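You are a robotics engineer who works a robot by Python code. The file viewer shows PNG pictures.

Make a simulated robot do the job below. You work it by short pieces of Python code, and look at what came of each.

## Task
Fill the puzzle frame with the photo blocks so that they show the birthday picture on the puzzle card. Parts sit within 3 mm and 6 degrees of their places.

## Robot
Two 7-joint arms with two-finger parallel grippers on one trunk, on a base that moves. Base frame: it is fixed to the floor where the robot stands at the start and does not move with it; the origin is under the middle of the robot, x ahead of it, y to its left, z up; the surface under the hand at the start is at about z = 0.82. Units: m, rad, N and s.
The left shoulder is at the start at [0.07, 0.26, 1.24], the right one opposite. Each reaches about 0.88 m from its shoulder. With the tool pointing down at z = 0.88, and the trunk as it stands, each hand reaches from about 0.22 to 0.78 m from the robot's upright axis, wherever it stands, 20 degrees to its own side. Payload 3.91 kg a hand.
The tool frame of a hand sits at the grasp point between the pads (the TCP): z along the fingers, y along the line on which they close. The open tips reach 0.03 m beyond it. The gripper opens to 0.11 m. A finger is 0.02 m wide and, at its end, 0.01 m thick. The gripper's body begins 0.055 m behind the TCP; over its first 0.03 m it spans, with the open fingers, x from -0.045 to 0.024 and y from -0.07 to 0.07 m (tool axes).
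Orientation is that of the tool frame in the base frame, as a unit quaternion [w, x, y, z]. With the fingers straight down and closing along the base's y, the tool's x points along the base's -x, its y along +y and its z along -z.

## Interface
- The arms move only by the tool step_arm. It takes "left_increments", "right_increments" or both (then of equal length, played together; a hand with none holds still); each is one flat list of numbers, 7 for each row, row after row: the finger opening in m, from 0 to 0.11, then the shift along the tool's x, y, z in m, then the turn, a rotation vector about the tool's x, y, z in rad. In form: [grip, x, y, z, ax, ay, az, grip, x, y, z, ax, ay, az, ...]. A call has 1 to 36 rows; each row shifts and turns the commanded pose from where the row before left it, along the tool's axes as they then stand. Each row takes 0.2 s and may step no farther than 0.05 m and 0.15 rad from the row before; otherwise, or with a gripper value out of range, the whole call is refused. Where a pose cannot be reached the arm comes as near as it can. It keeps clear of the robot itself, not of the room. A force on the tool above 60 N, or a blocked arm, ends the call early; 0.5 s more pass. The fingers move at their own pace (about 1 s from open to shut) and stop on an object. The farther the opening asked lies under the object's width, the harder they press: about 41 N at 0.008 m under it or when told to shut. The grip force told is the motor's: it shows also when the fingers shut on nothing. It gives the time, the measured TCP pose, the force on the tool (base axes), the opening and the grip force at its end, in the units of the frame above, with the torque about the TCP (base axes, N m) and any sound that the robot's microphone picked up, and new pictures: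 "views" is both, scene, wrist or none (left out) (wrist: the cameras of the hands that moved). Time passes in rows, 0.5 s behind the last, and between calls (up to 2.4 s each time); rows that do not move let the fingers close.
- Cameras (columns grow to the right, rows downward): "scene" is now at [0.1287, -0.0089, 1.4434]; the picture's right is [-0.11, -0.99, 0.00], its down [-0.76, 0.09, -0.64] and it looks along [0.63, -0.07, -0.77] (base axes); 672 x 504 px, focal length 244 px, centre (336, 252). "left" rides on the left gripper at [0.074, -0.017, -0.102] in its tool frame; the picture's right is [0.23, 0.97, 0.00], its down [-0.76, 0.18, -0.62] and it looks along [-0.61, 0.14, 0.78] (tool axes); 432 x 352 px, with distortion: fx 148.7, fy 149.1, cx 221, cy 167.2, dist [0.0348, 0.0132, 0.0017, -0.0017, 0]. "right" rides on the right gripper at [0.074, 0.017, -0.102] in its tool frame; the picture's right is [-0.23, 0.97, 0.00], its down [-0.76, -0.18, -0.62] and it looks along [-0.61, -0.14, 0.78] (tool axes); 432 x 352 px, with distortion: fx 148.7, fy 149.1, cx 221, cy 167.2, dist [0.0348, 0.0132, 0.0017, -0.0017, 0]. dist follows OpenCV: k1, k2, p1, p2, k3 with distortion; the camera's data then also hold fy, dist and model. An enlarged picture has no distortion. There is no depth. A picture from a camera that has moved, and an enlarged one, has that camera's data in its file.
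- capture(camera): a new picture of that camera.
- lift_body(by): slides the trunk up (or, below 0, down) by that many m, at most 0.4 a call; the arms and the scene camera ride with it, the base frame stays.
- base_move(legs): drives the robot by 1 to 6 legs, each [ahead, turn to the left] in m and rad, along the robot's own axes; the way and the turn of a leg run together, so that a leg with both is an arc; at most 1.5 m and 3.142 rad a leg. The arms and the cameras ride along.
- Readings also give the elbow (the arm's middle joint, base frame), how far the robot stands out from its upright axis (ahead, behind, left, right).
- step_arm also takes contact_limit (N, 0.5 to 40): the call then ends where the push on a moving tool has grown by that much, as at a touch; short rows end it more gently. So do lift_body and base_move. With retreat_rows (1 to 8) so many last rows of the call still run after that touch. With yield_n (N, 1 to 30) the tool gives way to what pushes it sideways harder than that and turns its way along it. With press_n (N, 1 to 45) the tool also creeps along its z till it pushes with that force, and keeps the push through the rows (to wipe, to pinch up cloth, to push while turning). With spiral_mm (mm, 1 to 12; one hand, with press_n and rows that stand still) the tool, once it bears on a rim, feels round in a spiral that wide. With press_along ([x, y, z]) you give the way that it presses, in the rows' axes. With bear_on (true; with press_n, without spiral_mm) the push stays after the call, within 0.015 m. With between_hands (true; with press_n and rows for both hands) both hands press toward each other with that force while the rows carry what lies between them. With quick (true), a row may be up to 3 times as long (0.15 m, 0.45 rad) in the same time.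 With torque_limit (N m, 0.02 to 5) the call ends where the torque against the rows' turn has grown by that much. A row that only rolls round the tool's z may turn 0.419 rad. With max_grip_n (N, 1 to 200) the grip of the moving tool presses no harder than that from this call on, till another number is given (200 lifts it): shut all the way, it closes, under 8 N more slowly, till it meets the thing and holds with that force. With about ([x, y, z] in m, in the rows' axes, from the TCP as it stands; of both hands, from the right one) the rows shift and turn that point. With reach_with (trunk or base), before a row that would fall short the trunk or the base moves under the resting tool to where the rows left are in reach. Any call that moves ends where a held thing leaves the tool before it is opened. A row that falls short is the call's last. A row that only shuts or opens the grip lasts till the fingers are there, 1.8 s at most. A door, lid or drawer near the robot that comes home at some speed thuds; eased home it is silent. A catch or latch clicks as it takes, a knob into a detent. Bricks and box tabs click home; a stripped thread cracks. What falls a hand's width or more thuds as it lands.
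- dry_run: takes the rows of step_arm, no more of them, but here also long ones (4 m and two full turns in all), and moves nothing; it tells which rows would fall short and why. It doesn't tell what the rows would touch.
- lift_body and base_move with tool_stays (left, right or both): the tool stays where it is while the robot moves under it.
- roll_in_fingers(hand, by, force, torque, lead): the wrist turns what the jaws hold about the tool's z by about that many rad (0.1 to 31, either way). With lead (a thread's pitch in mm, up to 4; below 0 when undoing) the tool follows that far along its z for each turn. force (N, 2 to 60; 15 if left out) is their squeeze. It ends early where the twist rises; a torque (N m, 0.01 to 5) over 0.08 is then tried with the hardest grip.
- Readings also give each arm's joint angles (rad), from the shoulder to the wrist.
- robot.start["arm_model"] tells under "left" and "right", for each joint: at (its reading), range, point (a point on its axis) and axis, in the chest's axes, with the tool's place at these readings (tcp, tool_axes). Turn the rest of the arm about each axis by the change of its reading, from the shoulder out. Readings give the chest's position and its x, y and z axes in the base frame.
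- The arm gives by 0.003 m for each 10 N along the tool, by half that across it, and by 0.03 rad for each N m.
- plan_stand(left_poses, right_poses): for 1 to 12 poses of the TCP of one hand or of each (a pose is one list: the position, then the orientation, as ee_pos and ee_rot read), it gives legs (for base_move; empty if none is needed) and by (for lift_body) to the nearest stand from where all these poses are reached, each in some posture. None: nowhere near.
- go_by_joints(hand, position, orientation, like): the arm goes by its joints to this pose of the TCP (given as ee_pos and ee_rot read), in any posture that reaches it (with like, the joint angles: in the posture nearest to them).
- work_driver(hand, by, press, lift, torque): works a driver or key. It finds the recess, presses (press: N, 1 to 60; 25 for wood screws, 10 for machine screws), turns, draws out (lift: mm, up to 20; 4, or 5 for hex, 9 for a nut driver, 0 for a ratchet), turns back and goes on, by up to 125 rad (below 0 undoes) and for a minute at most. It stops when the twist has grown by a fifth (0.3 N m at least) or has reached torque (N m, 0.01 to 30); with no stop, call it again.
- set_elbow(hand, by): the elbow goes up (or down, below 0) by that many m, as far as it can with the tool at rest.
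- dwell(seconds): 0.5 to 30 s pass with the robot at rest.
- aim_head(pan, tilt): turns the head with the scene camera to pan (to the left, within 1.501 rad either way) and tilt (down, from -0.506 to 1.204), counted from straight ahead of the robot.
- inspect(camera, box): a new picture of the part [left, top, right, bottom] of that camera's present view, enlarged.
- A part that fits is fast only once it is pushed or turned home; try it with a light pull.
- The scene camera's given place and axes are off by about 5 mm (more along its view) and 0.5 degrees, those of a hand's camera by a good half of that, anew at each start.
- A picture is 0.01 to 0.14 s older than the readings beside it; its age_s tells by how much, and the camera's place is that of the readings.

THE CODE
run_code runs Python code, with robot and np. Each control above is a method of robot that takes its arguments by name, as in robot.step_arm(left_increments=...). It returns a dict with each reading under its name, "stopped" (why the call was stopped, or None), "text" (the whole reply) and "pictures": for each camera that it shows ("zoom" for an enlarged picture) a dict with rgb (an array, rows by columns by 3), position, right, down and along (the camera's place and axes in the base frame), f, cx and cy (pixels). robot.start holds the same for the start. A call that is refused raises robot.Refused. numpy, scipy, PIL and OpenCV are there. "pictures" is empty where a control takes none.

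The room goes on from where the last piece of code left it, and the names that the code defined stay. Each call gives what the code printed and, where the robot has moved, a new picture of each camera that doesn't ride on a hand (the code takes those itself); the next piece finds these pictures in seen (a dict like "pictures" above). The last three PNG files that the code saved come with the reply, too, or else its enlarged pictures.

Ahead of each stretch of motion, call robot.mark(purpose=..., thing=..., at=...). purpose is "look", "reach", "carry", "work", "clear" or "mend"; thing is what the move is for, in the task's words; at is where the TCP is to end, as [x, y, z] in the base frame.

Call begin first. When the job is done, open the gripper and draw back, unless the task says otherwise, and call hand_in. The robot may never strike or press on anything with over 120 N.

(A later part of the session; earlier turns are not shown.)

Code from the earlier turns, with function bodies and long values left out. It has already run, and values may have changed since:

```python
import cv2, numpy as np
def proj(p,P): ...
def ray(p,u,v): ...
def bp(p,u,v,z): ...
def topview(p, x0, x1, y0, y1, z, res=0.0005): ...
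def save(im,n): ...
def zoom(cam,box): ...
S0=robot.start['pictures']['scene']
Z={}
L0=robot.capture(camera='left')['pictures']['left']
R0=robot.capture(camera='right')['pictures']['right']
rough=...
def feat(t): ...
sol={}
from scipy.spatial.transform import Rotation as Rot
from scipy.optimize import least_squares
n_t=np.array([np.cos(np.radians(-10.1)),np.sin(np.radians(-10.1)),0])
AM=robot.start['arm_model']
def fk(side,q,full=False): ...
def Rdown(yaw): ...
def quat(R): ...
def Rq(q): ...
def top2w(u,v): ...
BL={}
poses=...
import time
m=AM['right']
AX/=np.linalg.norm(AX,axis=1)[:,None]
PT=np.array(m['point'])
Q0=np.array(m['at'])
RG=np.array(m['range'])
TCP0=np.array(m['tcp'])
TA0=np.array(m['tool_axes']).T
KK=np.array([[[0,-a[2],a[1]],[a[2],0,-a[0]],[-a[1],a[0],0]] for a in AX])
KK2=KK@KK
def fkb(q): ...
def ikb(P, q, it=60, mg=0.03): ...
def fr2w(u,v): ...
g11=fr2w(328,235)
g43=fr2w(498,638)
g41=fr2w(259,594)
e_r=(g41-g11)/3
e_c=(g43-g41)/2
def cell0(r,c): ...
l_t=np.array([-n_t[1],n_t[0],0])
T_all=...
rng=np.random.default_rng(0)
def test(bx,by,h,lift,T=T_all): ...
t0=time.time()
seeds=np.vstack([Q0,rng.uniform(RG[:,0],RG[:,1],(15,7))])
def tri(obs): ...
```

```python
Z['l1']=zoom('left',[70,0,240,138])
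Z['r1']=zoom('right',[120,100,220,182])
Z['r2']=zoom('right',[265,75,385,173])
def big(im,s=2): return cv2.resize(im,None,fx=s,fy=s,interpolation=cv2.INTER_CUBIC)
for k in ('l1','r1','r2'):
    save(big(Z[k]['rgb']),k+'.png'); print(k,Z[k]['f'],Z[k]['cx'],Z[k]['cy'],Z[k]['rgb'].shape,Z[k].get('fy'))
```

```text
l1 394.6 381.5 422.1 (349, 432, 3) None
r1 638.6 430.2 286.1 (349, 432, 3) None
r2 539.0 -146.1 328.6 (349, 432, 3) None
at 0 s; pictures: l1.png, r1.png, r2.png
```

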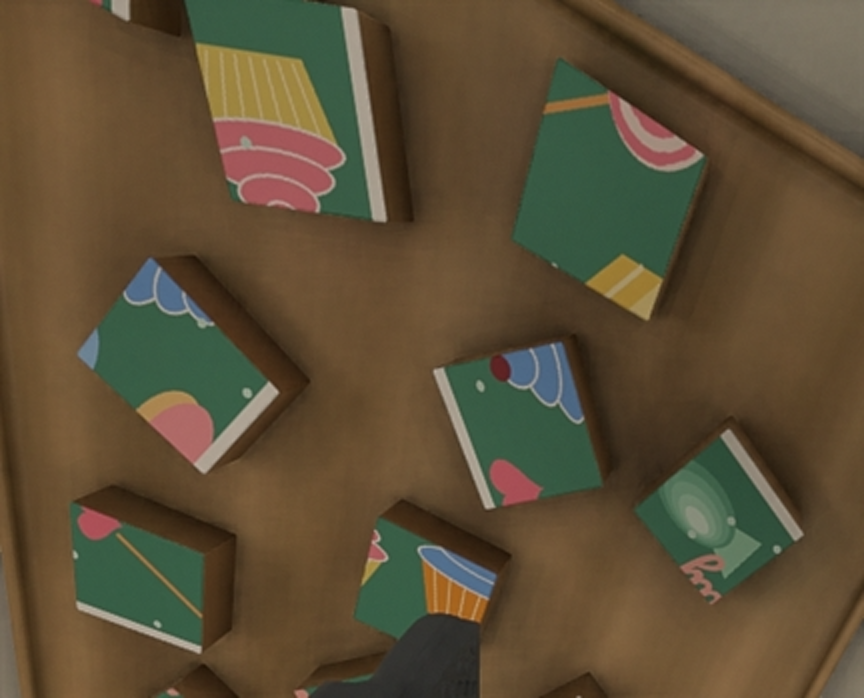

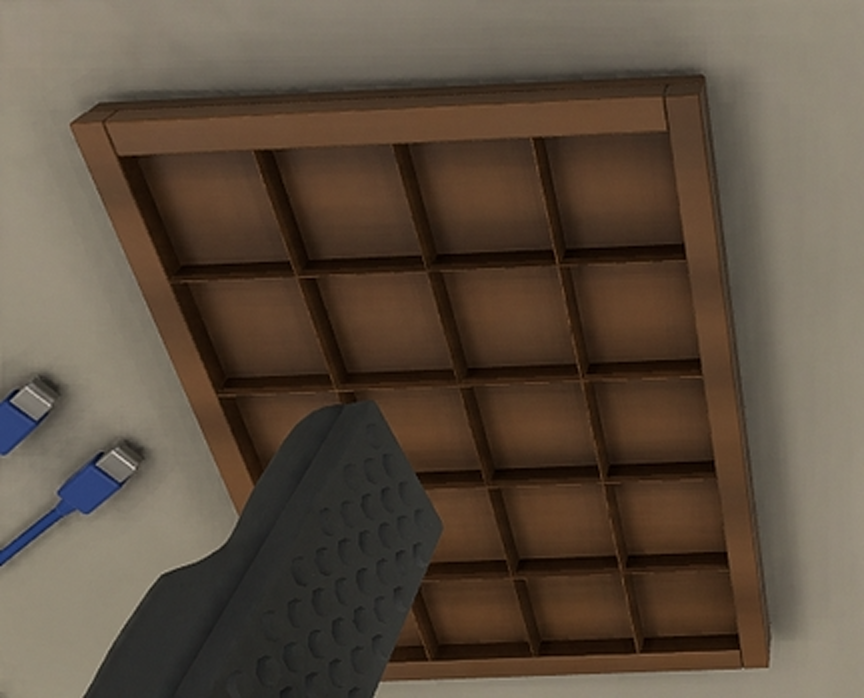

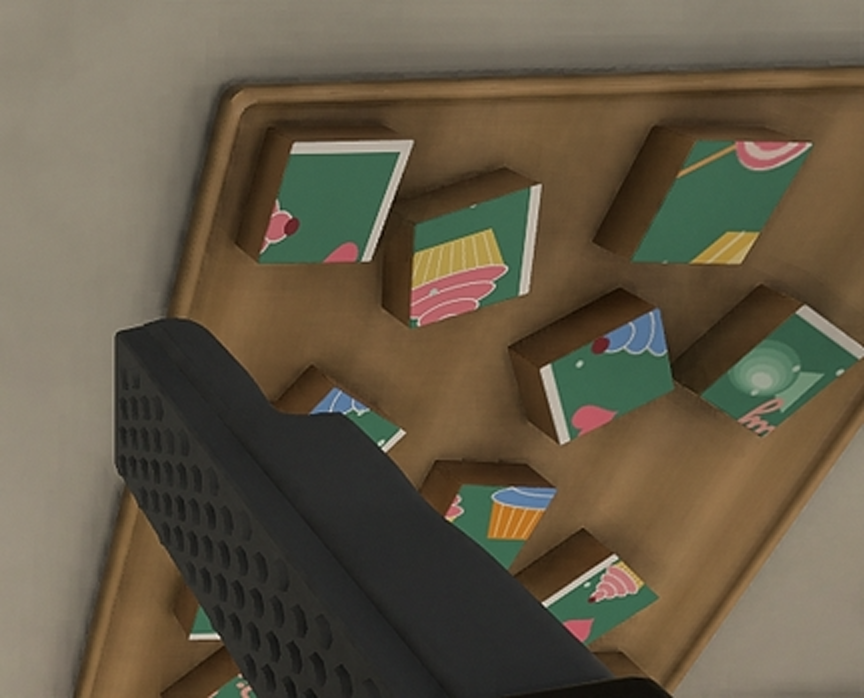

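```python
def u2(u,v,s=2): return ((u+0.5)/s-0.5,(v+0.5)/s-0.5)
def sc(i,j):
    w=top2w(*rough[i][j]); return (S0,*proj(S0,[w[0],w[1],0.855]))
for name,o in [('17a',[sc(17,3),(Z['l1'],*u2(707,155)),(Z['r2'],*u2(813,142))]),
 ('17b',[sc(17,2),(Z['l1'],*u2(559,57)),(Z['r2'],*u2(694,141))]),
 ('17c',[sc(17,1),(Z['l1'],*u2(512,239)),(Z['r2'],*u2(631,262))]),
 ('16',[sc(16,0),(Z['l1'],*u2(487,510)),(Z['r2'],*u2(559,445))]),
 ('16b',[sc(16,1),(Z['l1'],*u2(433,369)),(Z['r2'],*u2(540,368))]),
 ('18',[sc(18,0),(Z['l1'],*u2(386,222)),(Z['r2'],*u2(529,293))])]:
    X,r=tri(o); X2,r2=tri(o[1:]); print(name,X.round(4),np.round(r,4),X2.round(4),np.round(r2,4))
for name,o in [('nearL',[(Z['f'],112,449),(Z['r1'],*u2(706,93))]),('nearR',[(Z['f'],600,467),(Z['r1'],*u2(70,124))]),('farL',[(Z['f'],72,12),(Z['r1'],*u2(770,667))])]:
    X,r=tri(o); print(name,X.round(4),np.round(r,4))
st=robot.start; Pt=np.array(st['right_ee_pos']); Rt=Rq(st['right_ee_rot'])
print('cam in tool',Rt.T@(R0['position']-Pt),Rt.T@R0['right'],Rt.T@R0['down'],Rt.T@R0['along'])
for k,uv,y in [('r1',(372,401),-.055),('r1',(443,527),-.055),('r2',(116,333),.055),('r2',(116,470),.055)]:
    d=Rt.T@ray(Z[k],*u2(*uv)); o=Rt.T@(Z[k]['position']-Pt)
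    print(k,(o+d*(y-o[1])/d[1]).round(4),(o+d*(0.03-o[2])/d[2]).round(4))
```

```text
17a [0.4788 0.2516 0.8418] [0.0062 0.0027 0.0046] [0.4783 0.2549 0.8428] [0.0019 0.0019]
17b [0.4683 0.2088 0.8412] [0.0062 0.0025 0.0047] [0.4679 0.2122 0.8425] [0.0017 0.0017]
17c [0.511  0.1982 0.8422] [0.0061 0.0024 0.0047] [0.5104 0.2015 0.844 ] [0.0017 0.0017]
16 [0.5927 0.1918 0.8408] [0.0061 0.0024 0.0047] [0.5916 0.1951 0.8428] [0.0017 0.0017]
16b [0.5512 0.1743 0.8419] [0.0058 0.0023 0.0047] [0.5504 0.1775 0.8436] [0.0018 0.0018]
18 [0.5152 0.1617 0.8421] [0.006  0.0023 0.0049] [0.5147 0.1652 0.8441] [0.0018 0.0018]
nearL [ 0.408  -0.2054  0.8433] [0.0048 0.0048]
nearR [ 0.3736 -0.4208  0.8377] [0.003 0.003]
farL [ 0.5934 -0.2262  0.9251] [0.0002 0.0002]
cam in tool [ 0.07383385  0.01685237 -0.104     ] [-2.25351947e-01  9.74252652e-01 -3.00000000e-04] [-0.76325507 -0.17677384 -0.6215    ] [-0.60558079 -0.13978912  0.7834    ]
r1 [ 0.0126 -0.055   0.0234] [ 0.0094 -0.0587  0.03  ]
r1 [-0.0063 -0.055   0.024 ] [-0.0101 -0.0584  0.03  ]
r2 [0.0115 0.055  0.0273] [0.0102 0.0558 0.03  ]
r2 [-0.0082  0.055   0.0271] [-0.01    0.0559  0.03  ]
at 0 s; pictures: none, as the robot has not moved
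```

```python
def tf(P): return np.array([P@n_t,P@l_t,P[2]]).round(3)
for uv in [(221,219),(238,188)]: print('box foot',tf(bp(S0,*uv,0.82)))
for z in (0.95,1.0,1.03): print('box top',z,tf(bp(S0,215,128,z)),tf(bp(S0,190,165,z)))
# better estimate of the blocks: top plane 0.846, scene camera shifted to agree with the hand cameras
cam=S0['position']
for i in BL:
    c=np.r_[BL[i]['c'],0.855]; c=cam+(c-cam)*(cam[2]-0.846)/(cam[2]-0.855)
    BL[i]['w']=c[:2]+np.array([-0.001,0.009])
print(BL[17]['w'],BL[16]['w'])
def rect(c,yaw,hx,hy):
    R=np.array([[np.cos(yaw),-np.sin(yaw)],[np.sin(yaw),np.cos(yaw)]])
    return c+np.array([[hx,hy],[hx,-hy],[-hx,-hy],[-hx,hy]])@R.T
def pdist(A,B):
    best=-1
    for P,Qq in ((A,B),(B,A)):
        for j in range(4):
            e=P[(j+1)%4]-P[j]; n=np.array([-e[1],e[0]])/np.linalg.norm(e)
            if n@(P[j]-P.mean(0))<0: n=-n
            best=max(best,((Qq-P[j])@n).min())
    return best
def clear(i,ax,j,op=0.056):
    y=BL[i]['yaw']+ax*np.pi/2; v=np.array([-np.sin(y),np.cos(y)])
    return min(pdist(rect(BL[i]['w']+s*v*(op/2+0.0055),y,0.0105,0.0055),rect(BL[j]['w'],BL[j]['yaw'],0.022,0.022)) for s in (1,-1))
CL=np.ones((20,2,20))
for i in range(20):
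    for ax in (0,1):
        for j in range(20):
            if j!=i: CL[i,ax,j]=clear(i,ax,j)
    print(i,BL[i]['cell'],[{j:round(CL[i,ax,j]*1000) for j in range(20) if CL[i,ax,j]<0.006} for ax in (0,1)], round(np.degrees((np.radians(-10.9)-BL[i]['yaw']+np.pi)%(2*np.pi)-np.pi)))
r=robot.dry_run(right_increments=[0.06,-0.09,0.21,0.27,0,0,0]); print(r['text'])
r=robot.dry_run(left_increments=[0.11,0.27,0.03,-0.08,0,0,0]); print(r['text'])
```

```text
box foot [0.778 0.485 0.82 ]
box foot [0.971 0.483 0.82 ]
box top 0.95 [1.233 0.633 0.95 ] [0.924 0.609 0.95 ]
box top 1.0 [1.121 0.57  1.   ] [0.843 0.549 1.   ]
box top 1.03 [1.054 0.533 1.03 ] [0.795 0.512 1.03 ]
[0.49160737 0.22590177] [0.55925144 0.20458056]
0 (2, 1) [{1: 1}, {}] -174
1 (0, 3) [{}, {0: 4}] 118
2 (3, 2) [{}, {}] -111
3 (2, 3) [{}, {}] -154
4 (1, 3) [{8: 6}, {5: 1}] -110
5 (1, 2) [{}, {4: -2, 6: 2}] 83
6 (4, 1) [{}, {}] 109
7 (3, 1) [{}, {8: 3}] 90
8 (4, 3) [{7: 3}, {4: -1}] 0
9 (3, 0) [{}, {}] 38
10 (4, 0) [{}, {}] 54
11 (3, 3) [{}, {}] 38
12 (2, 0) [{9: 6}, {}] 90
13 (1, 1) [{}, {10: -1, 16: 4}] -176
14 (0, 2) [{}, {}] -58
15 (4, 2) [{}, {}] 28
16 (0, 1) [{}, {}] 56
17 (2, 2) [{16: 1}, {}] -87
18 (1, 0) [{19: 3}, {}] -18
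19 (0, 0) [{}, {18: -3}] -89
every row is in reach
left hand would fall short: row 1 (row 1: joint 7 at its end (1 is at the shoulder); short by 0.114 m and 0.0 rad; the last pose is in reach with the trunk moved by -0.15 m; with reach_with the robot looks for a place from which the rows are in reach)
at 0 s; pictures: scene
```

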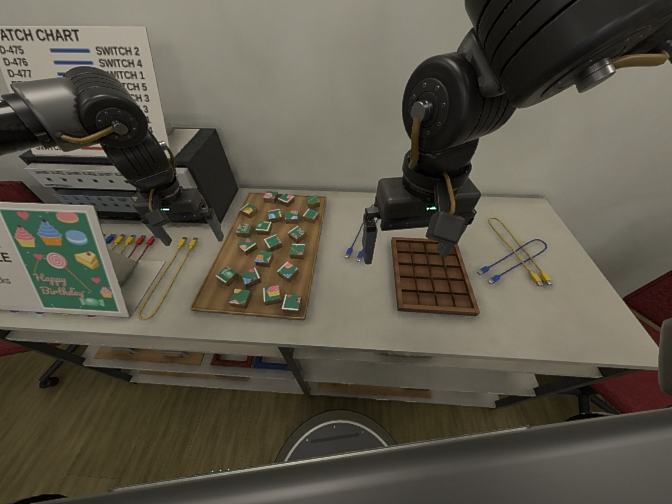

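```python
LAST={'r':robot.start}
CMD={'left':[np.array([0.5631,0.2885,1.0409]),Rdown(0)],'right':[np.array([0.3611,-0.1373,1.1705]),Rdown(0)]}
def rows_from(side,poses,start=None):
    P,R=start or CMD[side]; out=[]
    for g,Pn,Rn in poses:
        out+= [float(g)]+[float(x) for x in R.T@(Pn-P)]+[float(x) for x in Rot.from_matrix(R.T@Rn).as_rotvec()]
        P,R=Pn,Rn
    return out
def ease(n):
    # smooth start and stop, flat in between
    v=np.ones(n); k=min(3,n//3)
    for j in range(k): v[j]=v[-1-j]=(j+1)/(k+1)
    return np.cumsum(v)/v.sum()
def nrows(d,a,vmax=0.044,wmax=0.14):
    n=2
    while np.diff(np.r_[0,ease(n)]).max()*max(d/vmax,abs(a)/wmax)>1: n+=1
    return n
def yaw_of(R): return np.arctan2(-R[1,0],-R[0,0])
def show(r,side='right'):
    P=np.array(r[side+'_ee_pos']); R=Rq(r[side+'_ee_rot'])
    print('t',r['time'],'stop',r['stopped'],'P',P,'yaw',round(np.degrees(yaw_of(R)),2),'tilt',R[:2,2].round(4),'dP',((P-CMD[side][0])*1000).round(1),'F',r[side+'_contact_force'],'w',r[side+'_grip_width'],r[side+'_grip_force'],'q',r[side+'_joint angles'],'el',r[side+'_elbow'])
def go(side,poses,**kw):
    r=robot.step_arm(**{side+'_increments':rows_from(side,poses)},**kw)
    CMD[side]=[poses[-1][1].copy(),poses[-1][2].copy()]; LAST['r']=r
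    show(r,side); return r
P0=CMD['left'][0]; P1=np.array([0.37,0.33,1.10]); n=nrows(np.linalg.norm(P1-P0),0.5)
poses=[(0.11,P0+(P1-P0)*s,Rdown(-0.5*s)) for s in ease(n)]
d=robot.dry_run(left_increments=rows_from('left',poses))['text']; print(d)
if 'every row' in d:
    robot.mark(purpose='clear',thing='left hand, away from the puzzle card before the turn',at=P1.tolist())
    go('left',poses)
    h=np.radians(25); Pn=Rot.from_euler('z',h).apply(CMD['right'][0])
    robot.mark(purpose='reach',thing='photo blocks on the tray',at=Pn.tolist())
    r=robot.base_move(legs=[[0,float(h)]]); LAST['r']=r; print(r['text'])
```

```text
every row is in reach
t 1.9 stop None P [0.37   0.3301 1.0993] yaw -28.6 tilt [0.0044 0.001 ] dP [ 0.   0.1 -0.7] F [-0.2, -0.4, -0.1] w 0.11 0.0 q [2.353, 0.906, -2.107, 2.431, -1.293, 0.374, 2.522] el [0.2618, 0.542, 1.4104]
time: 3.9
left_ee_pos: [0.1957, 0.4579, 1.0986]
left_ee_rot: [0.0, 0.03, 1.0, 0.0]
left_contact_force: [-0.9, 0.5, 0.4]
left_ft_torque: [-0.01, 0.03, 0.01]
left_grip_width: 0.11
left_grip_force: 0.0
left_joint angles: [2.349, 0.906, -2.107, 2.428, -1.295, 0.374, 2.52]
left_elbow: [0.0074, 0.5987, 1.4098]
right_ee_pos: [0.3852, 0.0295, 1.1711]
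right_ee_rot: [0.0, -0.216, 0.976, 0.0]
right_contact_force: [0.3, 1.3, -0.1]
right_ft_torque: [0.03, 0.01, -0.05]
right_grip_width: 0.1099
right_grip_force: 0.2
right_joint angles: [2.11, 0.408, -1.44, 2.32, -1.461, 0.593, -2.733]
right_elbow: [0.5001, -0.1859, 1.4298]
trunk travel left (down, up): [-0.751, 0.189]
robot x, y, heading: [0.0003, -0.003, 0.439]
stands out: [0.457, 0.284, 0.619, 0.45]
chest position: [-0.0001, 0.0015, 1.2401]
chest axes: [[0.9058, 0.4238, -0.0001], [-0.4238, 0.9058, -0.0008], [-0.0003, 0.0007, 1.0]]
head pan, tilt: [-0.113, 0.878]
at 4 s; pictures: scene
```

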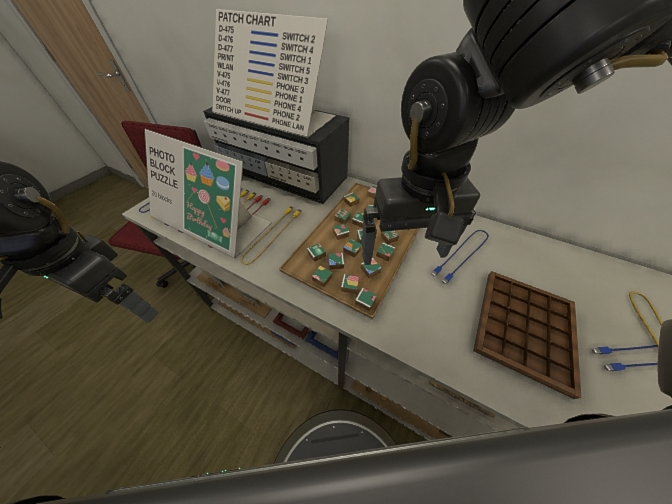

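```python
rr=robot.capture(camera='right'); print(rr['text']); R1=rr['pictures']['right']
r=LAST['r']; Pt=np.array(r['right_ee_pos']); Rt=Rq(r['right_ee_rot'])
print('cam in tool',Rt.T@(R1['position']-Pt),Rt.T@R1['right'],Rt.T@R1['down'],Rt.T@R1['along'])
save(big(R1['rgb']),'r.png')
def zoom_at(cam,pic,pts,pad=6,minw=72):
    uv=proj(pic,pts); lo=uv.min(0)-pad; hi=uv.max(0)+pad
    H,W=pic['rgb'].shape[:2]
    lo=np.maximum(lo,0); hi=np.minimum(hi,[W,H])
    return zoom(cam,[lo[0],lo[1],hi[0],hi[1]])
FC=np.array([list(cell0(r_,c_))+[0.835] for r_,c_ in [(-1,-1),(-1,4),(5,-1),(5,4)]])
Z['f1']=zoom_at('right',R1,FC)
Z['b1']=zoom_at('right',R1,np.array([list(BL[i]['w'])+[0.845] for i in (19,17,15,14)]),pad=18)
save(big(Z['f1']['rgb']),'f1.png'); save(big(Z['b1']['rgb']),'b1.png')
S1=seen['scene']; Z['fs1']=zoom_at('scene',S1,FC)
```

```text
taken
cam in tool [ 0.07359857  0.0160546  -0.1023    ] [-0.22445322  0.97449232 -0.0013    ] [-0.76206374 -0.17632312 -0.6231    ] [-0.60738218 -0.13896573  0.7822    ]
at 4 s; pictures: r.png, f1.png, b1.png
```

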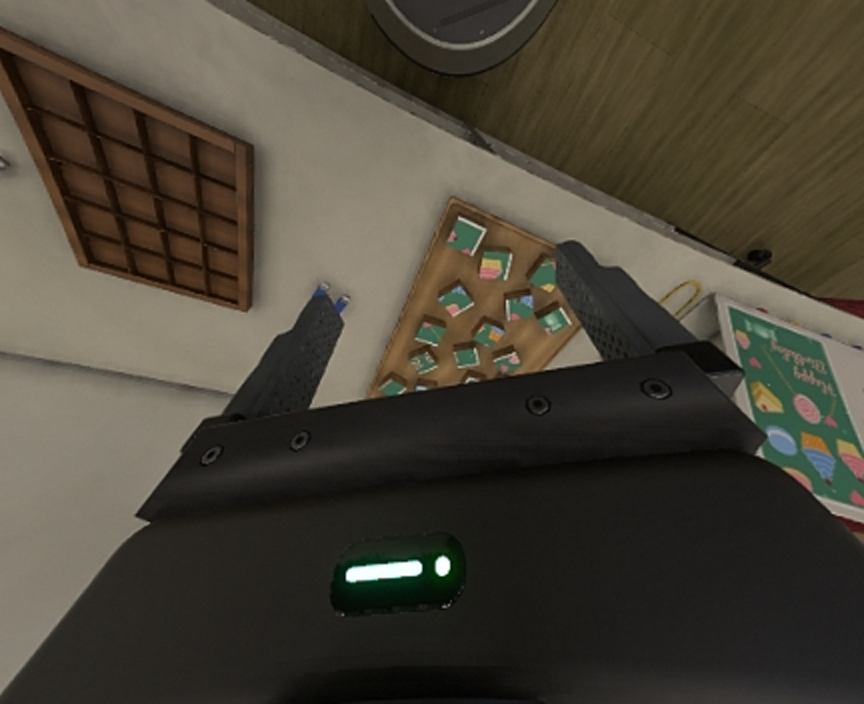

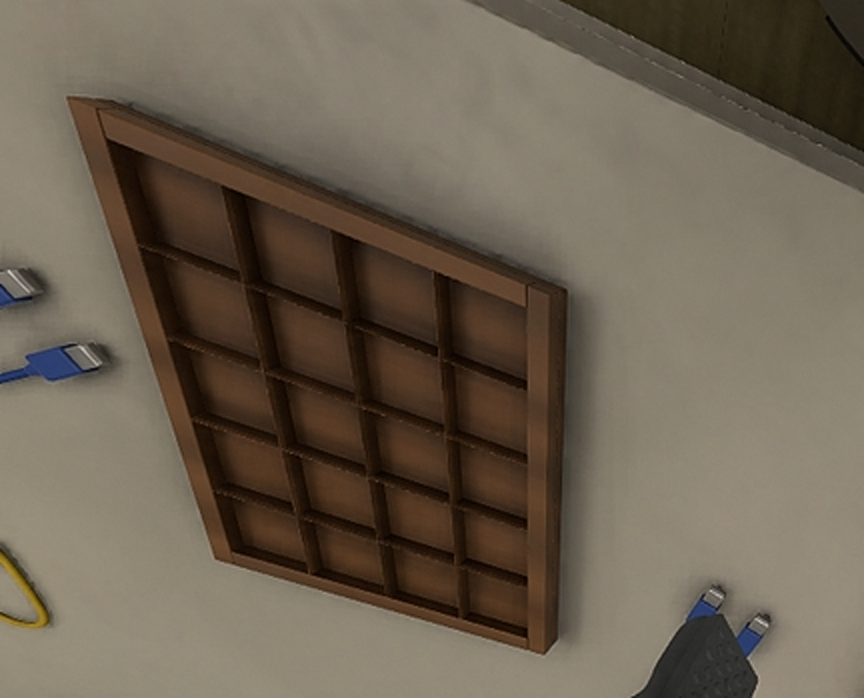

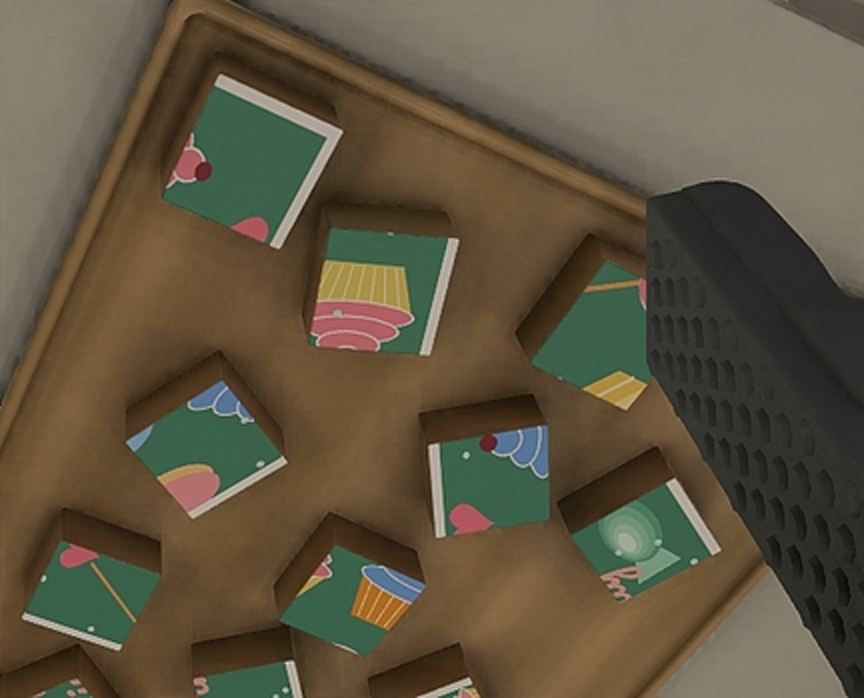

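```python
from scipy.ndimage import map_coordinates
def samp(im,uv):
    return np.stack([map_coordinates(im[...,c],[uv[...,1],uv[...,0]],order=1,mode='nearest') for c in range(3)],-1)
def isbrown(c):
    r_,g_,b_=c[...,0]+2,c[...,1]+2,c[...,2]+2
    return (g_/r_>0.52)&(g_/r_<0.88)&(b_/r_>0.27)&(b_/g_<0.85)&(r_<150)
def sq(c,yaw,s,z):
    return np.c_[rect(np.asarray(c),yaw,s/2,s/2),np.full(4,z)]
def block_edges(p,Q,rng_px=10,n=28):
    """Q: 4x3 predicted corners. returns list of (edge, u, v) on the outline (brown outside)"""
    im=p['rgb'].astype(np.float32); H,W=im.shape[:2]; uvq=proj(p,Q); out=[]
    ts=np.arange(-rng_px-4,rng_px+4.01,0.25)
    for j in range(4):
        a,b=uvq[j],uvq[(j+1)%4]; e=(b-a)/np.linalg.norm(b-a); nn=np.array([-e[1],e[0]])
        if nn@(a-uvq.mean(0))<0: nn=-nn
        for s in np.linspace(0.08,0.92,n):
            c=a+(b-a)*s; uv=c+ts[:,None]*nn
            if uv.min()<1 or uv[:,0].max()>W-2 or uv[:,1].max()>H-2: continue
            pr=(samp(im,uv)+samp(im,uv+e*0.8)+samp(im,uv-e*0.8))/3
            br=isbrown(pr); best=None
            for k in range(12,len(ts)-17):
                if br[k] and not br[k-1] and br[k:k+14].all() and (~br[k-6:k]).all():
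                    if best is None or abs(ts[k])<abs(ts[best]): best=k
            if best is None: continue
            k=best; ci=pr[k-9:k-6].mean(0); co=pr[k+6:k+9].mean(0); d=ci-co
            if np.linalg.norm(d)<25: continue
            al=(pr[k-9:k+9]-co)@d/(d@d); idx=np.where((al[:-1]>=0.5)&(al[1:]<0.5))[0]
            if len(idx)==0: continue
            i0=idx[-1]; t=ts[k-9+i0]+0.25*(al[i0]-0.5)/(al[i0]-al[i0+1])
            out.append((j,*(c+t*nn)))
    return np.array(out).reshape(-1,3)
def rays_of(p,uv):
    return p['along']+((uv[:,0]-p['cx'])/p['f'])[:,None]*p['right']+((uv[:,1]-p['cy'])/p['f'])[:,None]*p['down']
def sq_res(p,E,c,yaw,s,z):
    d=rays_of(p,E[:,1:]); X=p['position']+d*((z-p['position'][2])/d[:,2])[:,None]
    ang=yaw-E[:,0]*np.pi/2
    return (X[:,0]-c[0])*np.cos(ang)+(X[:,1]-c[1])*np.sin(ang)-s/2
def fit_block(p,c,yaw,z,s=0.0438,free='s',rngs=(0.007,0.003,0.0015)):
    x=np.array([c[0],c[1],yaw,s if free=='s' else z])
    un=(lambda x:(x[:2],x[2],x[3],z)) if free=='s' else (lambda x:(x[:2],x[2],s,x[3]))
    for rg in rngs:
        Q=sq(*un(x)); px=np.linalg.norm(np.diff(proj(p,Q),axis=0),axis=1).mean()/s
        E=block_edges(p,Q,max(3,rg*px))
        if len(E)<20: return None
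        for fs in (0.001,0.0002):
            x=least_squares(lambda x:np.r_[sq_res(p,E,*un(x)),0.02*(x[3]-(s if free=='s' else z))],x,loss='cauchy',f_scale=fs,x_scale=[1,1,30,1]).x
    res=sq_res(p,E,*un(x)); good=np.abs(res)<0.0005
    return dict(c=x[:2],yaw=x[2],s=un(x)[2],z=un(x)[3],E=E[good],n=np.bincount(E[good,0].astype(int),minlength=4),rms=res[good].std())
def draw(p,polys,pts=None,s=2):
    im=big(p['rgb'],s).copy()
    for Q in polys:
        uv=(proj(p,Q)+0.5)*s-0.5
        cv2.polylines(im,[np.round(uv*16).astype(np.int32)],len(Q)>2,(255,255,0),1,cv2.LINE_AA,4)
    if pts is not None:
        for u,v in pts: cv2.circle(im,(int((u+.5)*s),int((v+.5)*s)),1,(255,0,0),-1)
    return im
for key,ids in (('b1',(19,18,14,16,15,12,13)),('r2',(19,18,17,16)),('l1',(17,14,16,15,12))):
    pol=[];pts=[]
    for i in ids:
        f=fit_block(Z[key],BL[i]['w'],BL[i]['yaw'],0.845)
        if f is None: print(key,i,None); continue
        print(key,i,f['c'].round(4),round(np.degrees(f['yaw']),1),round(f['s'],5),f['n'],round(f['rms']*1000,2))
        pol.append(sq(f['c'],f['yaw'],f['s'],f['z'])); pts+=list(f['E'][:,1:])
    if key=='b1': save(draw(Z[key],pol,pts),'fit.png')
```

```text
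b1 19 [0.4606 0.0807] 78.2 0.04433 [28 28 28 28] 0.1
b1 18 [0.495  0.1368] 6.7 0.04421 [28 25 28 28] 0.12
b1 14 [0.5704 0.0927] 48.5 0.04422 [28 28 28 28] 0.08
b1 16 [0.5616 0.2026] -66.5 0.0443 [28 26 28 25] 0.13
b1 15 [0.5756 0.2737] -39.9 0.04426 [21 28 28 26] 0.13
b1 12 [0.6482 0.0627] -101.8 0.04434 [28 27 27 28] 0.12
b1 13 [0.6291 0.1682] 164.3 0.04424 [27 26 27 21] 0.16
r2 19 [0.4583 0.0842] 78.0 0.04432 [28 27 28 28] 0.14
r2 18 [0.4928 0.1402] 6.4 0.0443 [27 22 28 28] 0.11
r2 17 [0.492  0.2275] 75.3 0.04445 [28 27 26 27] 0.16
r2 16 [0.5594 0.2056] -66.8 0.04428 [28 27 27 25] 0.13
l1 17 [0.4962 0.2273] 75.5 0.04434 [19 28 26 28] 0.17
l1 14 [0.5719 0.0966] 48.2 0.04411 [28 28 28 28] 0.07
l1 16 [0.5634 0.2058] -66.8 0.04424 [28 25 28 27] 0.09
l1 15 [0.5778 0.2768] -39.9 0.04437 [20 28 28 24] 0.12
l1 12 [0.6493 0.0666] -102.0 0.0442 [28 27 27 28] 0.07
at 4 s; pictures: fit.png
```

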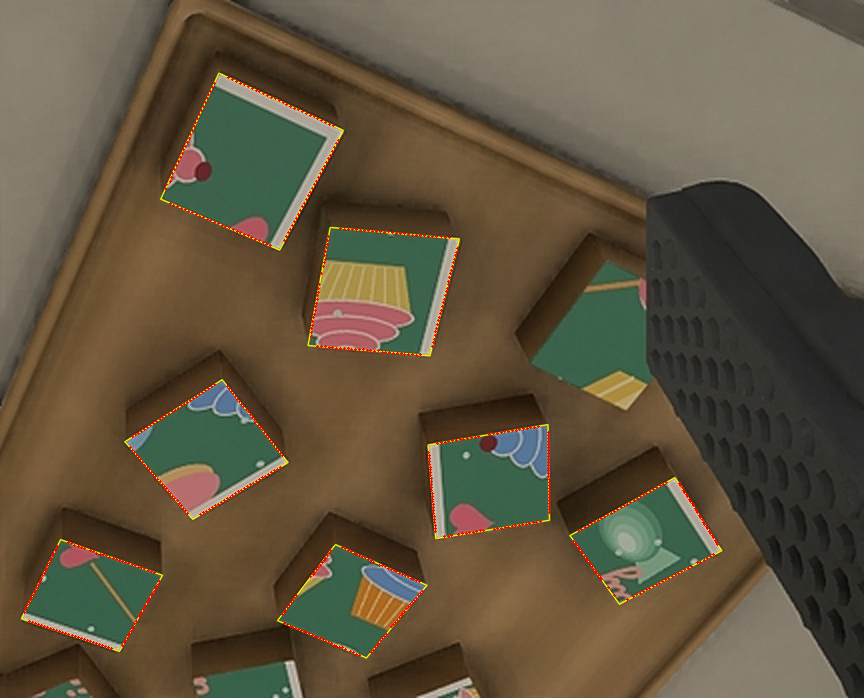

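```python
CMD['right']=[np.array([0.3853,0.0291,1.1707]),Rdown(np.radians(25.02))]
PSI=[np.radians(25.02)]
OPEN=0.057
def line(P1,psi1,g,vmax=0.04):
    P0=CMD['right'][0]; p0=PSI[0]; n=nrows(np.linalg.norm(P1-P0),psi1-p0,vmax)
    return [(g,P0+(P1-P0)*s,Rdown(p0+(psi1-p0)*s)) for s in ease(n)]
def rgo(poses,psi,check=True,**kw):
    if check:
        d=robot.dry_run(right_increments=rows_from('right',poses))['text']
        if 'every row is in reach' not in d: raise Exception(d)
    r=go('right',poses,**kw); PSI[0]=psi; return r
P1=np.array([0.460,0.082,0.907]); psi=np.radians(-101.8)
robot.mark(purpose='reach',thing='photo block for row 1, column 1',at=[0.460,0.082,0.869])
r=rgo(line(P1,psi,OPEN),psi,views='wrist')
W=r['pictures']['right']; print(r['text'])
zz=zoom_at('right',W,sq([0.46,0.082],BL[19]['yaw'],0.075,0.847),pad=5)
f=fit_block(zz,[0.46,0.082],BL[19]['yaw'],0.847); print({k:v for k,v in f.items() if k!='E'})
save(big(W['rgb']),'w.png'); save(draw(zz,[sq(f['c'],f['yaw'],f['s'],f['z'])]),'fit.png')
```

```text
t 8.2 stop None P [0.4607 0.0826 0.9075] yaw -101.77 tilt [-0.0013  0.0016] dP [0.7 0.6 0.5] F [-0.8, 0.4, -0.8] w 0.0568 0.1 q [1.67, 0.278, -1.988, 1.939, -1.171, -0.045, -0.867] el [0.5434, -0.1171, 1.2669]
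time: 8.2
left_ee_pos: [0.1961, 0.4576, 1.0987]
left_ee_rot: [0.0, 0.03, 1.0, 0.0]
left_contact_force: [1.1, 0.1, 0.3]
left_ft_torque: [-0.01, -0.01, 0.0]
left_grip_width: 0.11
left_grip_force: 0.1
left_joint angles: [2.347, 0.906, -2.107, 2.428, -1.295, 0.372, 2.52]
left_elbow: [0.0103, 0.6029, 1.4088]
right_ee_pos: [0.4607, 0.0826, 0.9075]
right_ee_rot: [-0.001, 0.776, 0.631, 0.0]
right_contact_force: [-0.8, 0.4, -0.8]
right_ft_torque: [0.02, -0.02, -0.02]
right_grip_width: 0.0568
right_grip_force: 0.1
right_joint angles: [1.67, 0.278, -1.988, 1.939, -1.171, -0.045, -0.867]
right_elbow: [0.5434, -0.1171, 1.2669]
right joints allow a turn about the tool's z of: [3.84, -2.269]
trunk travel left (down, up): [-0.751, 0.189]
robot x, y, heading: [0.0003, -0.003, 0.439]
stands out: [0.535, 0.284, 0.619, 0.404]
chest position: [-0.0004, 0.0005, 1.2404]
chest axes: [[0.9058, 0.4236, -0.0002], [-0.4236, 0.9058, -0.0004], [0.0, 0.0005, 1.0]]
head pan, tilt: [-0.113, 0.878]
{'c': array([0.45880337, 0.08120255]), 'yaw': np.float64(1.3598910281549534), 's': np.float64(0.04503234851129552), 'z': 0.847, 'n': array([28, 28,  5, 28]), 'rms': np.float64(7.125339965906607e-05)}
at 8 s; pictures: scene, w.png, fit.png
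```

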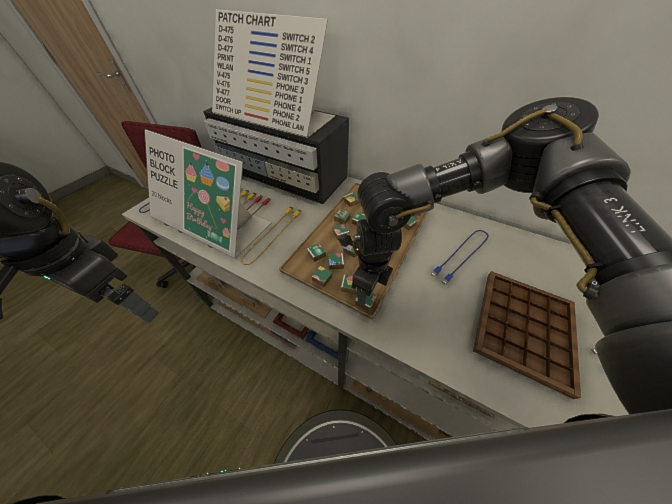

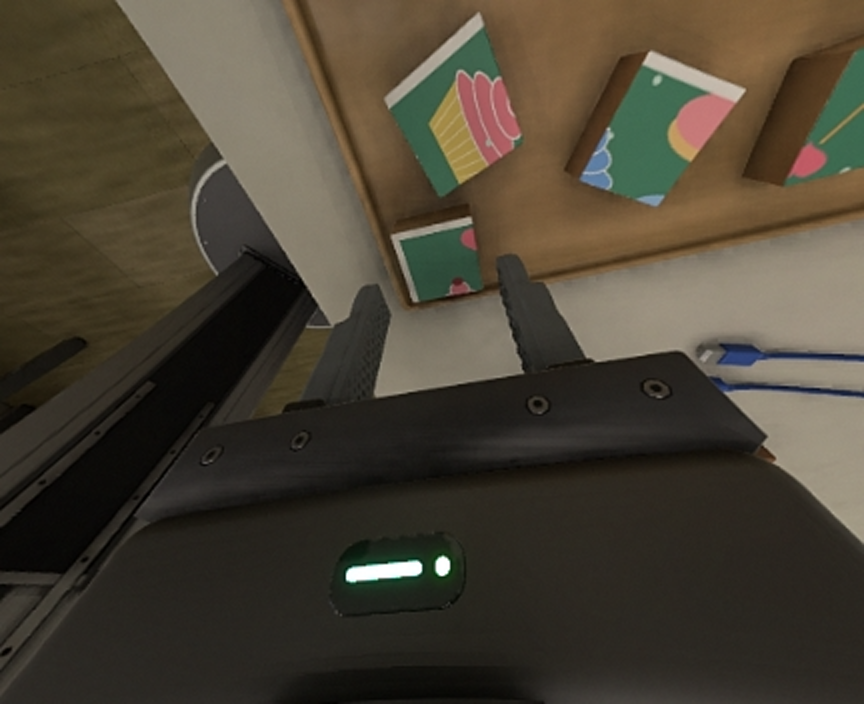

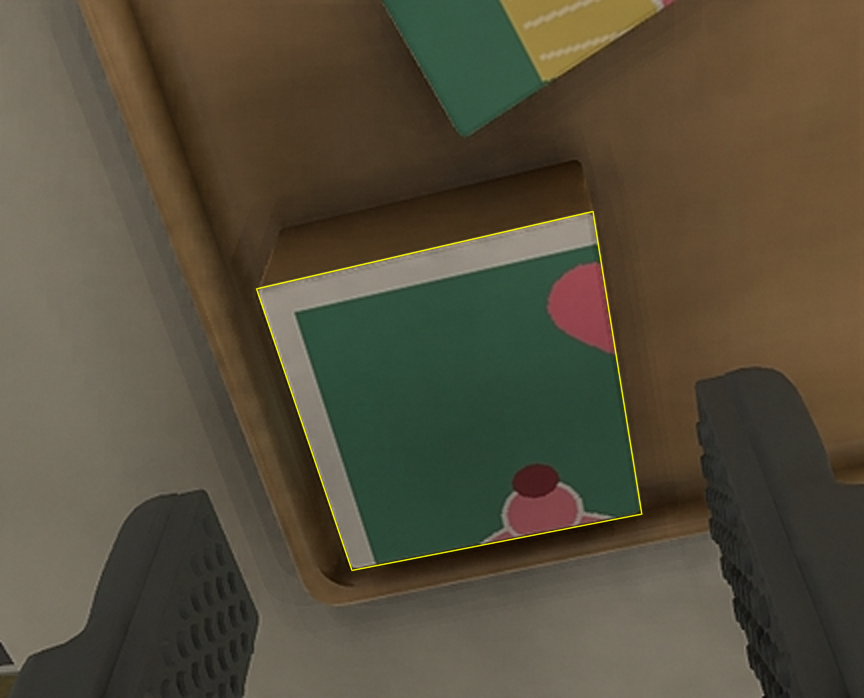

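```python
def isbrown(c):
    r_,g_,b_=c[...,0]+2,c[...,1]+2,c[...,2]+2
    dark=(r_<45)&(r_>=g_+2)&(g_>=b_-1)
    return ((g_/r_>0.52)&(g_/r_<0.88)&(b_/r_>0.27)&(b_/g_<0.85)&(r_<150))|dark
a13,a38=np.radians(13),np.radians(38.5)
RC0=np.array([[-np.sin(a13),np.cos(a13),0],[-np.cos(a38)*np.cos(a13),-np.cos(a38)*np.sin(a13),-np.sin(a38)],[-np.sin(a38)*np.cos(a13),-np.sin(a38)*np.sin(a13),np.cos(a38)]]).T
TC0=np.array([0.074,0.017,-0.102])
def camR(p):
    M=np.c_[p['right'],p['down'],p['along']]; u,_,vt=np.linalg.svd(M); return u@vt
def toolpose(r,p):
    P1=np.array(r['right_ee_pos']); R1_=Rq(r['right_ee_rot'])
    R2=camR(p)@RC0.T; P2=p['position']-R2@TC0
    Rm=Rot.from_matrix([R1_,R2]).mean().as_matrix()
    return (P1+P2)/2,Rm,(P2-P1),Rot.from_matrix(R2@R1_.T).as_rotvec()
def setcam(p,pos,R):
    q=dict(p); q['position']=pos; q['right'],q['down'],q['along']=R[:,0],R[:,1],R[:,2]; return q
def withpose(p,P,R,ext):
    return setcam(p,P+R@(TC0+ext[:3]),R@Rot.from_rotvec(ext[3:6]).as_matrix()@RC0)
rA=dict(right_ee_pos=[0.3852,0.0295,1.1711],right_ee_rot=[0.0,-0.216,0.976,0.0])
VIEWS=[]
def addview(r,pics,items):
    P,R,dP,dR=toolpose(r,pics[0]); print('view',dP.round(4),dR.round(4))
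    obs=[]
    for p,ids in zip(pics,items):
        for i in ids:
            f=fit_block(p,BL[i]['w'],BL[i]['yaw'],0.847)
            if f is not None and f['n'].min()>=10: obs.append((i,{k:v for k,v in p.items() if k!='rgb'},f['E'])); print(i,f['c'].round(4),round(f['s'],5),f['n'])
    VIEWS.append(dict(P=P,R=R,obs=obs))
addview(robot.start,[Z['r2']],[(19,18,17,16)])
addview(rA,[Z['b1']],[(19,18,14,16,15,12,13)])
z18=zoom_at('right',W,sq(BL[18]['w'],BL[18]['yaw'],0.06,0.847),pad=5)
z14=zoom_at('right',W,sq(BL[14]['w'],BL[14]['yaw'],0.06,0.847),pad=5)
Z['h19']=zz
addview(r,[zz,z18,z14],[(19,),(18,),(14,)])
# other cameras, each with a free pose near the given one
OTH=[]
for p,ids,sg in ((Z['l1'],(17,14,16,15,12),(0.003,0.005)),):
    obs=[]
    for i in ids:
        f=fit_block(p,BL[i]['w'],BL[i]['yaw'],0.847); obs.append((i,p,f['E']))
    OTH.append((obs,sg))
# fingertip corners in the camera
TIPS=[(Z['r1'],u2(372,401),-1,0.1099,1),(Z['r1'],u2(443,527),-1,0.1099,-1),(Z['r2'],u2(116,333),1,0.1099,1),(Z['r2'],u2(116,470),1,0.1099,-1),
      (zz,u2(205,489),-1,0.0568,1),(zz,u2(259,623),-1,0.0568,-1),(zz,u2(697,383),1,0.0568,1)]
def bundle(verbose=True):
    ids=sorted({o[0] for v in VIEWS for o in v['obs']}|{o[0] for ob,_ in OTH for o in ob}); ix={i:k for k,i in enumerate(ids)}
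    nb=len(ids); nv=len(VIEWS)
    x0=np.r_[np.zeros(6),0.847,0.044,0.03,0.0,0.01,np.concatenate([[*BL[i]['w'],BL[i]['yaw']] for i in ids]),np.zeros(6*(nv+len(OTH)))]
    def res(x):
        ext=x[:6]; z,s,zt,dy,hw=x[6:11]; B=x[11:11+3*nb].reshape(-1,3); V=x[11+3*nb:].reshape(-1,6); out=[ext[:3]/0.003,ext[3:]/0.005,[(zt-0.03)/0.001,dy/0.002,(hw-0.01)/0.001]]
        for v,d in zip(VIEWS,V):
            out+=[d[:3]/0.0006,d[3:]/0.0015]
            for i,p,E in v['obs']:
                q=withpose(p,v['P']+d[:3],Rot.from_rotvec(d[3:]).as_matrix()@v['R'],ext)
                out.append(sq_res(q,E[::3],B[ix[i],:2],B[ix[i],2],s,z)/0.00025)
        for (obs,sg),d in zip(OTH,V[nv:]):
            out+=[d[:3]/sg[0],d[3:]/sg[1]]
            for i,p,E in obs:
                q=setcam(p,p['position']+d[:3],Rot.from_rotvec(d[3:]).as_matrix()@camR(p))
                out.append(sq_res(q,E[::3],B[ix[i],:2],B[ix[i],2],s,z)/0.00025)
        for p,uv,sg,w,sx in TIPS:
            q=withpose(p,np.zeros(3),np.eye(3),ext)
            out.append((proj(q,[sx*hw,sg*(w/2+dy),zt])-uv)/p['f']/0.0015)
        return np.concatenate(out)
    o=least_squares(res,x0,x_scale=0.001); x=o.x; sd=np.sqrt(np.diag(np.linalg.inv(o.jac.T@o.jac)))
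    if verbose:
        print('ext',(x[:6]*1000).round(2),'sd',(sd[:6]*1000).round(2)); print('z,s,ztip,dy,hw',x[6:11].round(5),sd[6:11].round(5))
        print('views',(x[11+3*nb:].reshape(-1,6)*1000).round(1)); print('rms',o.fun.std(),o.fun[-14:].round(1))
    return x[:6],x[6],x[7],{i:x[11+3*k:14+3*k] for i,k in ix.items()}
EXT,ZT,SZ,BB=bundle(); print(BB[19],np.degrees(BB[19][2]))
```

```text
view [ 0.     -0.0001  0.0019] [ 0.0006  0.0012 -0.0004]
19 [0.4575 0.0832] 0.04411 [28 27 28 28]
18 [0.4918 0.139 ] 0.0441 [27 22 28 28]
17 [0.4911 0.2259] 0.04423 [28 28 26 27]
16 [0.5581 0.2041] 0.04406 [28 27 28 25]
view [ 0.0008 -0.0005  0.0004] [ 0.0014 -0.0004  0.0005]
19 [0.4599 0.0803] 0.04413 [28 28 28 28]
18 [0.4941 0.1363] 0.04401 [28 25 28 28]
14 [0.5692 0.0923] 0.04401 [28 28 28 28]
16 [0.5604 0.2017] 0.0441 [28 26 28 25]
15 [0.5743 0.2725] 0.04405 [21 28 28 26]
12 [0.6467 0.0625] 0.04413 [28 27 27 28]
13 [0.6276 0.1675] 0.04404 [26 26 27 21]
view [-0.0002 -0.002  -0.0004] [-0.0016  0.0013 -0.0021]
19 [0.4588 0.0813] 0.04493 [28 28 27 28]
18 [0.4938 0.1383] 0.04504 [28 28 28 28]
14 [0.5703 0.0937] 0.04484 [28 28 28 28]
ext [-1.08  0.78  1.87 -1.65 -5.48  3.45] sd [0.42 0.25 1.04 1.1  1.29 1.62]
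z,s,ztip,dy,hw [8.4994e-01 4.3780e-02 2.9980e-02 7.8000e-04 9.7900e-03] [0.00117 0.0001  0.00091 0.00023 0.00011]
views [[ 0.3  0.   0.2 -0.2 -0.5  0.6]
 [-0.2  0.2 -0.1 -0.6 -0.   0.1]
 [ 0.  -0.1 -0.1 -0.5 -0.7 -0.8]
 [-2.1 -3.5  1.7 -2.8 -0.6 -1.6]]
rms 0.4754074904402518 [ 0.  -0.9  0.2  1.   0.4  0.5  0.1 -0.3 -0.5  0.3  0.1 -0.9 -0.6  0.1]
[0.46036622 0.08202268 1.35963464] 77.9013264371328
at 8 s; pictures: 043_zoom.png, 044_zoom.png
```

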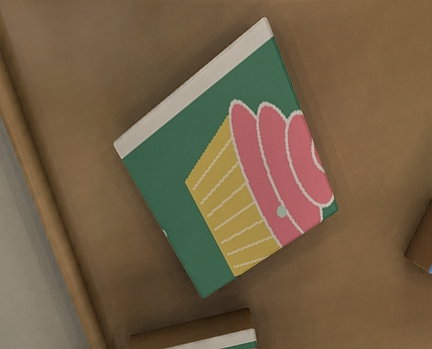

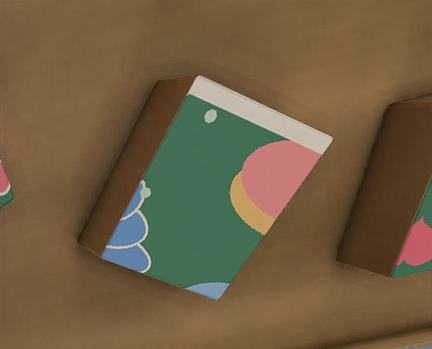

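```python
Pv,Rv,_,_=toolpose(r,W); q=withpose(zz,Pv,Rv,EXT)
for uv in [(281,230),(579,160),(430,194)]:
    d=ray(q,*u2(*uv)); n_=np.array([-np.sin(BB[19][2]-np.pi/2),np.cos(BB[19][2]-np.pi/2),0])
    t=((np.r_[BB[19][:2],0]+n_*SZ/2-q['position'])@n_)/(d@n_); print('bottom edge z',(q['position']+t*d)[2])
for i in BB: BL[i]['w']=BB[i][:2]; BL[i]['yaw']=BB[i][2]
GRIP=0.038
Pg=np.r_[BB[19][:2],ZT+0.030-0.008]; psi=BB[19][2]-np.pi
poses=line(Pg,psi,OPEN,vmax=0.015); poses.append((GRIP,Pg,Rdown(psi)))
robot.mark(purpose='reach',thing='photo block for row 1, column 1',at=Pg.tolist())
r=rgo(poses,psi,views='wrist'); W=r['pictures']['right']
Pv,Rv,dP,dR=toolpose(r,W); print(Pv,dP)
zg=zoom_at('right',W,sq(Pg[:2],psi,0.07,ZT),pad=5); q=withpose(zg,Pv,Rv,EXT)
f=fit_block(q,Pg[:2],BL[19]['yaw'],ZT,s=SZ,free='z'); print({k:v for k,v in f.items() if k!='E'})
print('in tool',Rv.T@(np.r_[f['c'],f['z']]-Pv))
save(draw(q,[sq(f['c'],f['yaw'],f['s'],f['z'])],f['E'][:,1:]),'fit.png')
```

```text
bottom edge z 0.8270609254666279
bottom edge z 0.8276621112361303
bottom edge z 0.8268990506305681
t 9.9 stop None P [0.4603 0.081  0.8721] yaw -102.18 tilt [-0.0013  0.0016] dP [-0.1 -1.   0.2] F [0.4, 0.8, 0.5] w 0.0428 21.8 q [1.599, 0.267, -2.018, 1.881, -1.141, -0.103, -0.906] el [0.542, -0.1126, 1.2391]
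[0.46127041 0.08102006 0.87228875] [1.94081268e-03 4.01120322e-05 3.77493810e-04]
{'c': array([0.46114712, 0.08141173]), 'yaw': np.float64(1.3566469886724744), 's': np.float64(0.04378265558114386), 'z': np.float64(0.8503861035049598), 'n': array([28,  6, 28, 10]), 'rms': np.float64(9.030497200772235e-05)}
in tool [ 0.00034931 -0.00016544  0.02190308]
at 10 s; pictures: scene, fit.png
```

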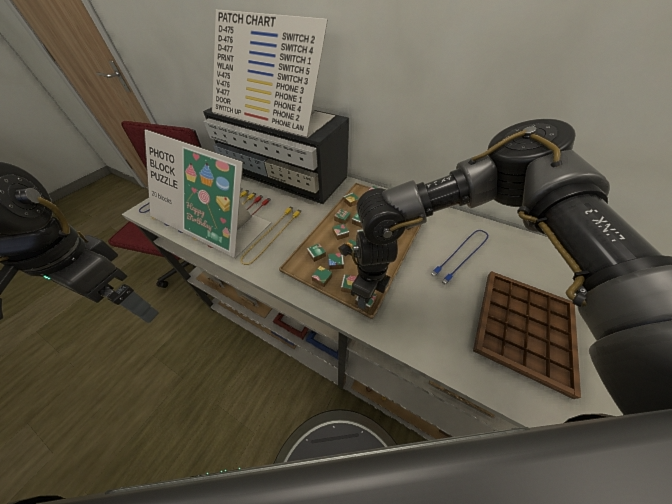

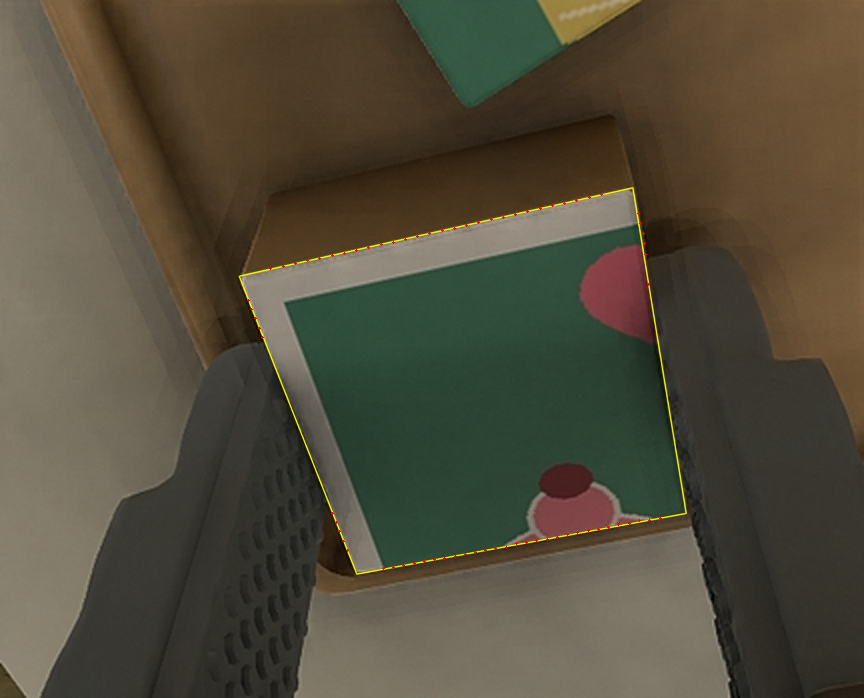

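```python
HELD=dict(t=Rv.T@(np.r_[f['c'],f['z']]-Pv),dyaw=(f['yaw']-yaw_of(Rv)+np.pi/4)%(np.pi/2)-np.pi/4); print(HELD)
qa=withpose(Z['r1'],VIEWS[0]['P'],VIEWS[0]['R'],EXT); qb=withpose(Z['f1'],VIEWS[1]['P'],VIEWS[1]['R'],EXT)
pts={}
for nm,a_,b_ in [('nr',(70,124),(67,96)),('fl',(770,667),(545,654)),('nr_in',(118,157),(106,138)),('nl_in',(667,130),(528,306)),('fl_in',(740,649),(528,639))]:
    X,e=tri([(qa,*u2(*a_)),(qb,*u2(*b_))]); pts[nm]=X; print(nm,X.round(4),np.round(e,4),bp(qa,*u2(*a_),0.838).round(4),bp(qb,*u2(*b_),0.838).round(4))
print(np.linalg.norm(pts['nr_in']-pts['nl_in']),np.linalg.norm(pts['fl_in']-pts['nl_in']))
d=pts['fl_in']-pts['nl_in']; print(np.degrees(np.arctan2(d[1],d[0]))); d=pts['nl_in']-pts['nr_in']; print(np.degrees(np.arctan2(d[1],d[0]))-90)
print((pts['nr_in']+pts['fl_in'])/2,(pts['nr']+pts['fl'])/2)
```

```text
{'t': array([ 0.00034931, -0.00016544,  0.02190308]), 'dyaw': np.float64(4.8243242953383e-05)}
nr [ 0.3751 -0.4125  0.8403] [0.0002 0.0002] [ 0.3754 -0.414   0.838 ] [ 0.3756 -0.4148  0.838 ]
fl [ 0.667  -0.2505  0.8432] [0.0002 0.0002] [ 0.6719 -0.2521  0.838 ] [ 0.671  -0.2536  0.838 ]
nr_in [ 0.3888 -0.4032  0.8406] [0.0001 0.0001] [ 0.3892 -0.4048  0.838 ] [ 0.3893 -0.4057  0.838 ]
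nl_in [ 0.4237 -0.2179  0.8383] [0.0003 0.0003] [ 0.4241 -0.218   0.838 ] [ 0.4235 -0.218   0.838 ]
fl_in [ 0.6562 -0.2617  0.8407] [0.0004 0.0004] [ 0.6579 -0.2624  0.838 ] [ 0.6589 -0.2636  0.838 ]
0.18855272455418276 0.23658368008844405
-10.654641210150542
-10.687391470253544
[ 0.52248282 -0.33241959  0.84062724] [ 0.52102324 -0.33145624  0.84178688]
at 10 s; pictures: none, as the robot has not moved
```

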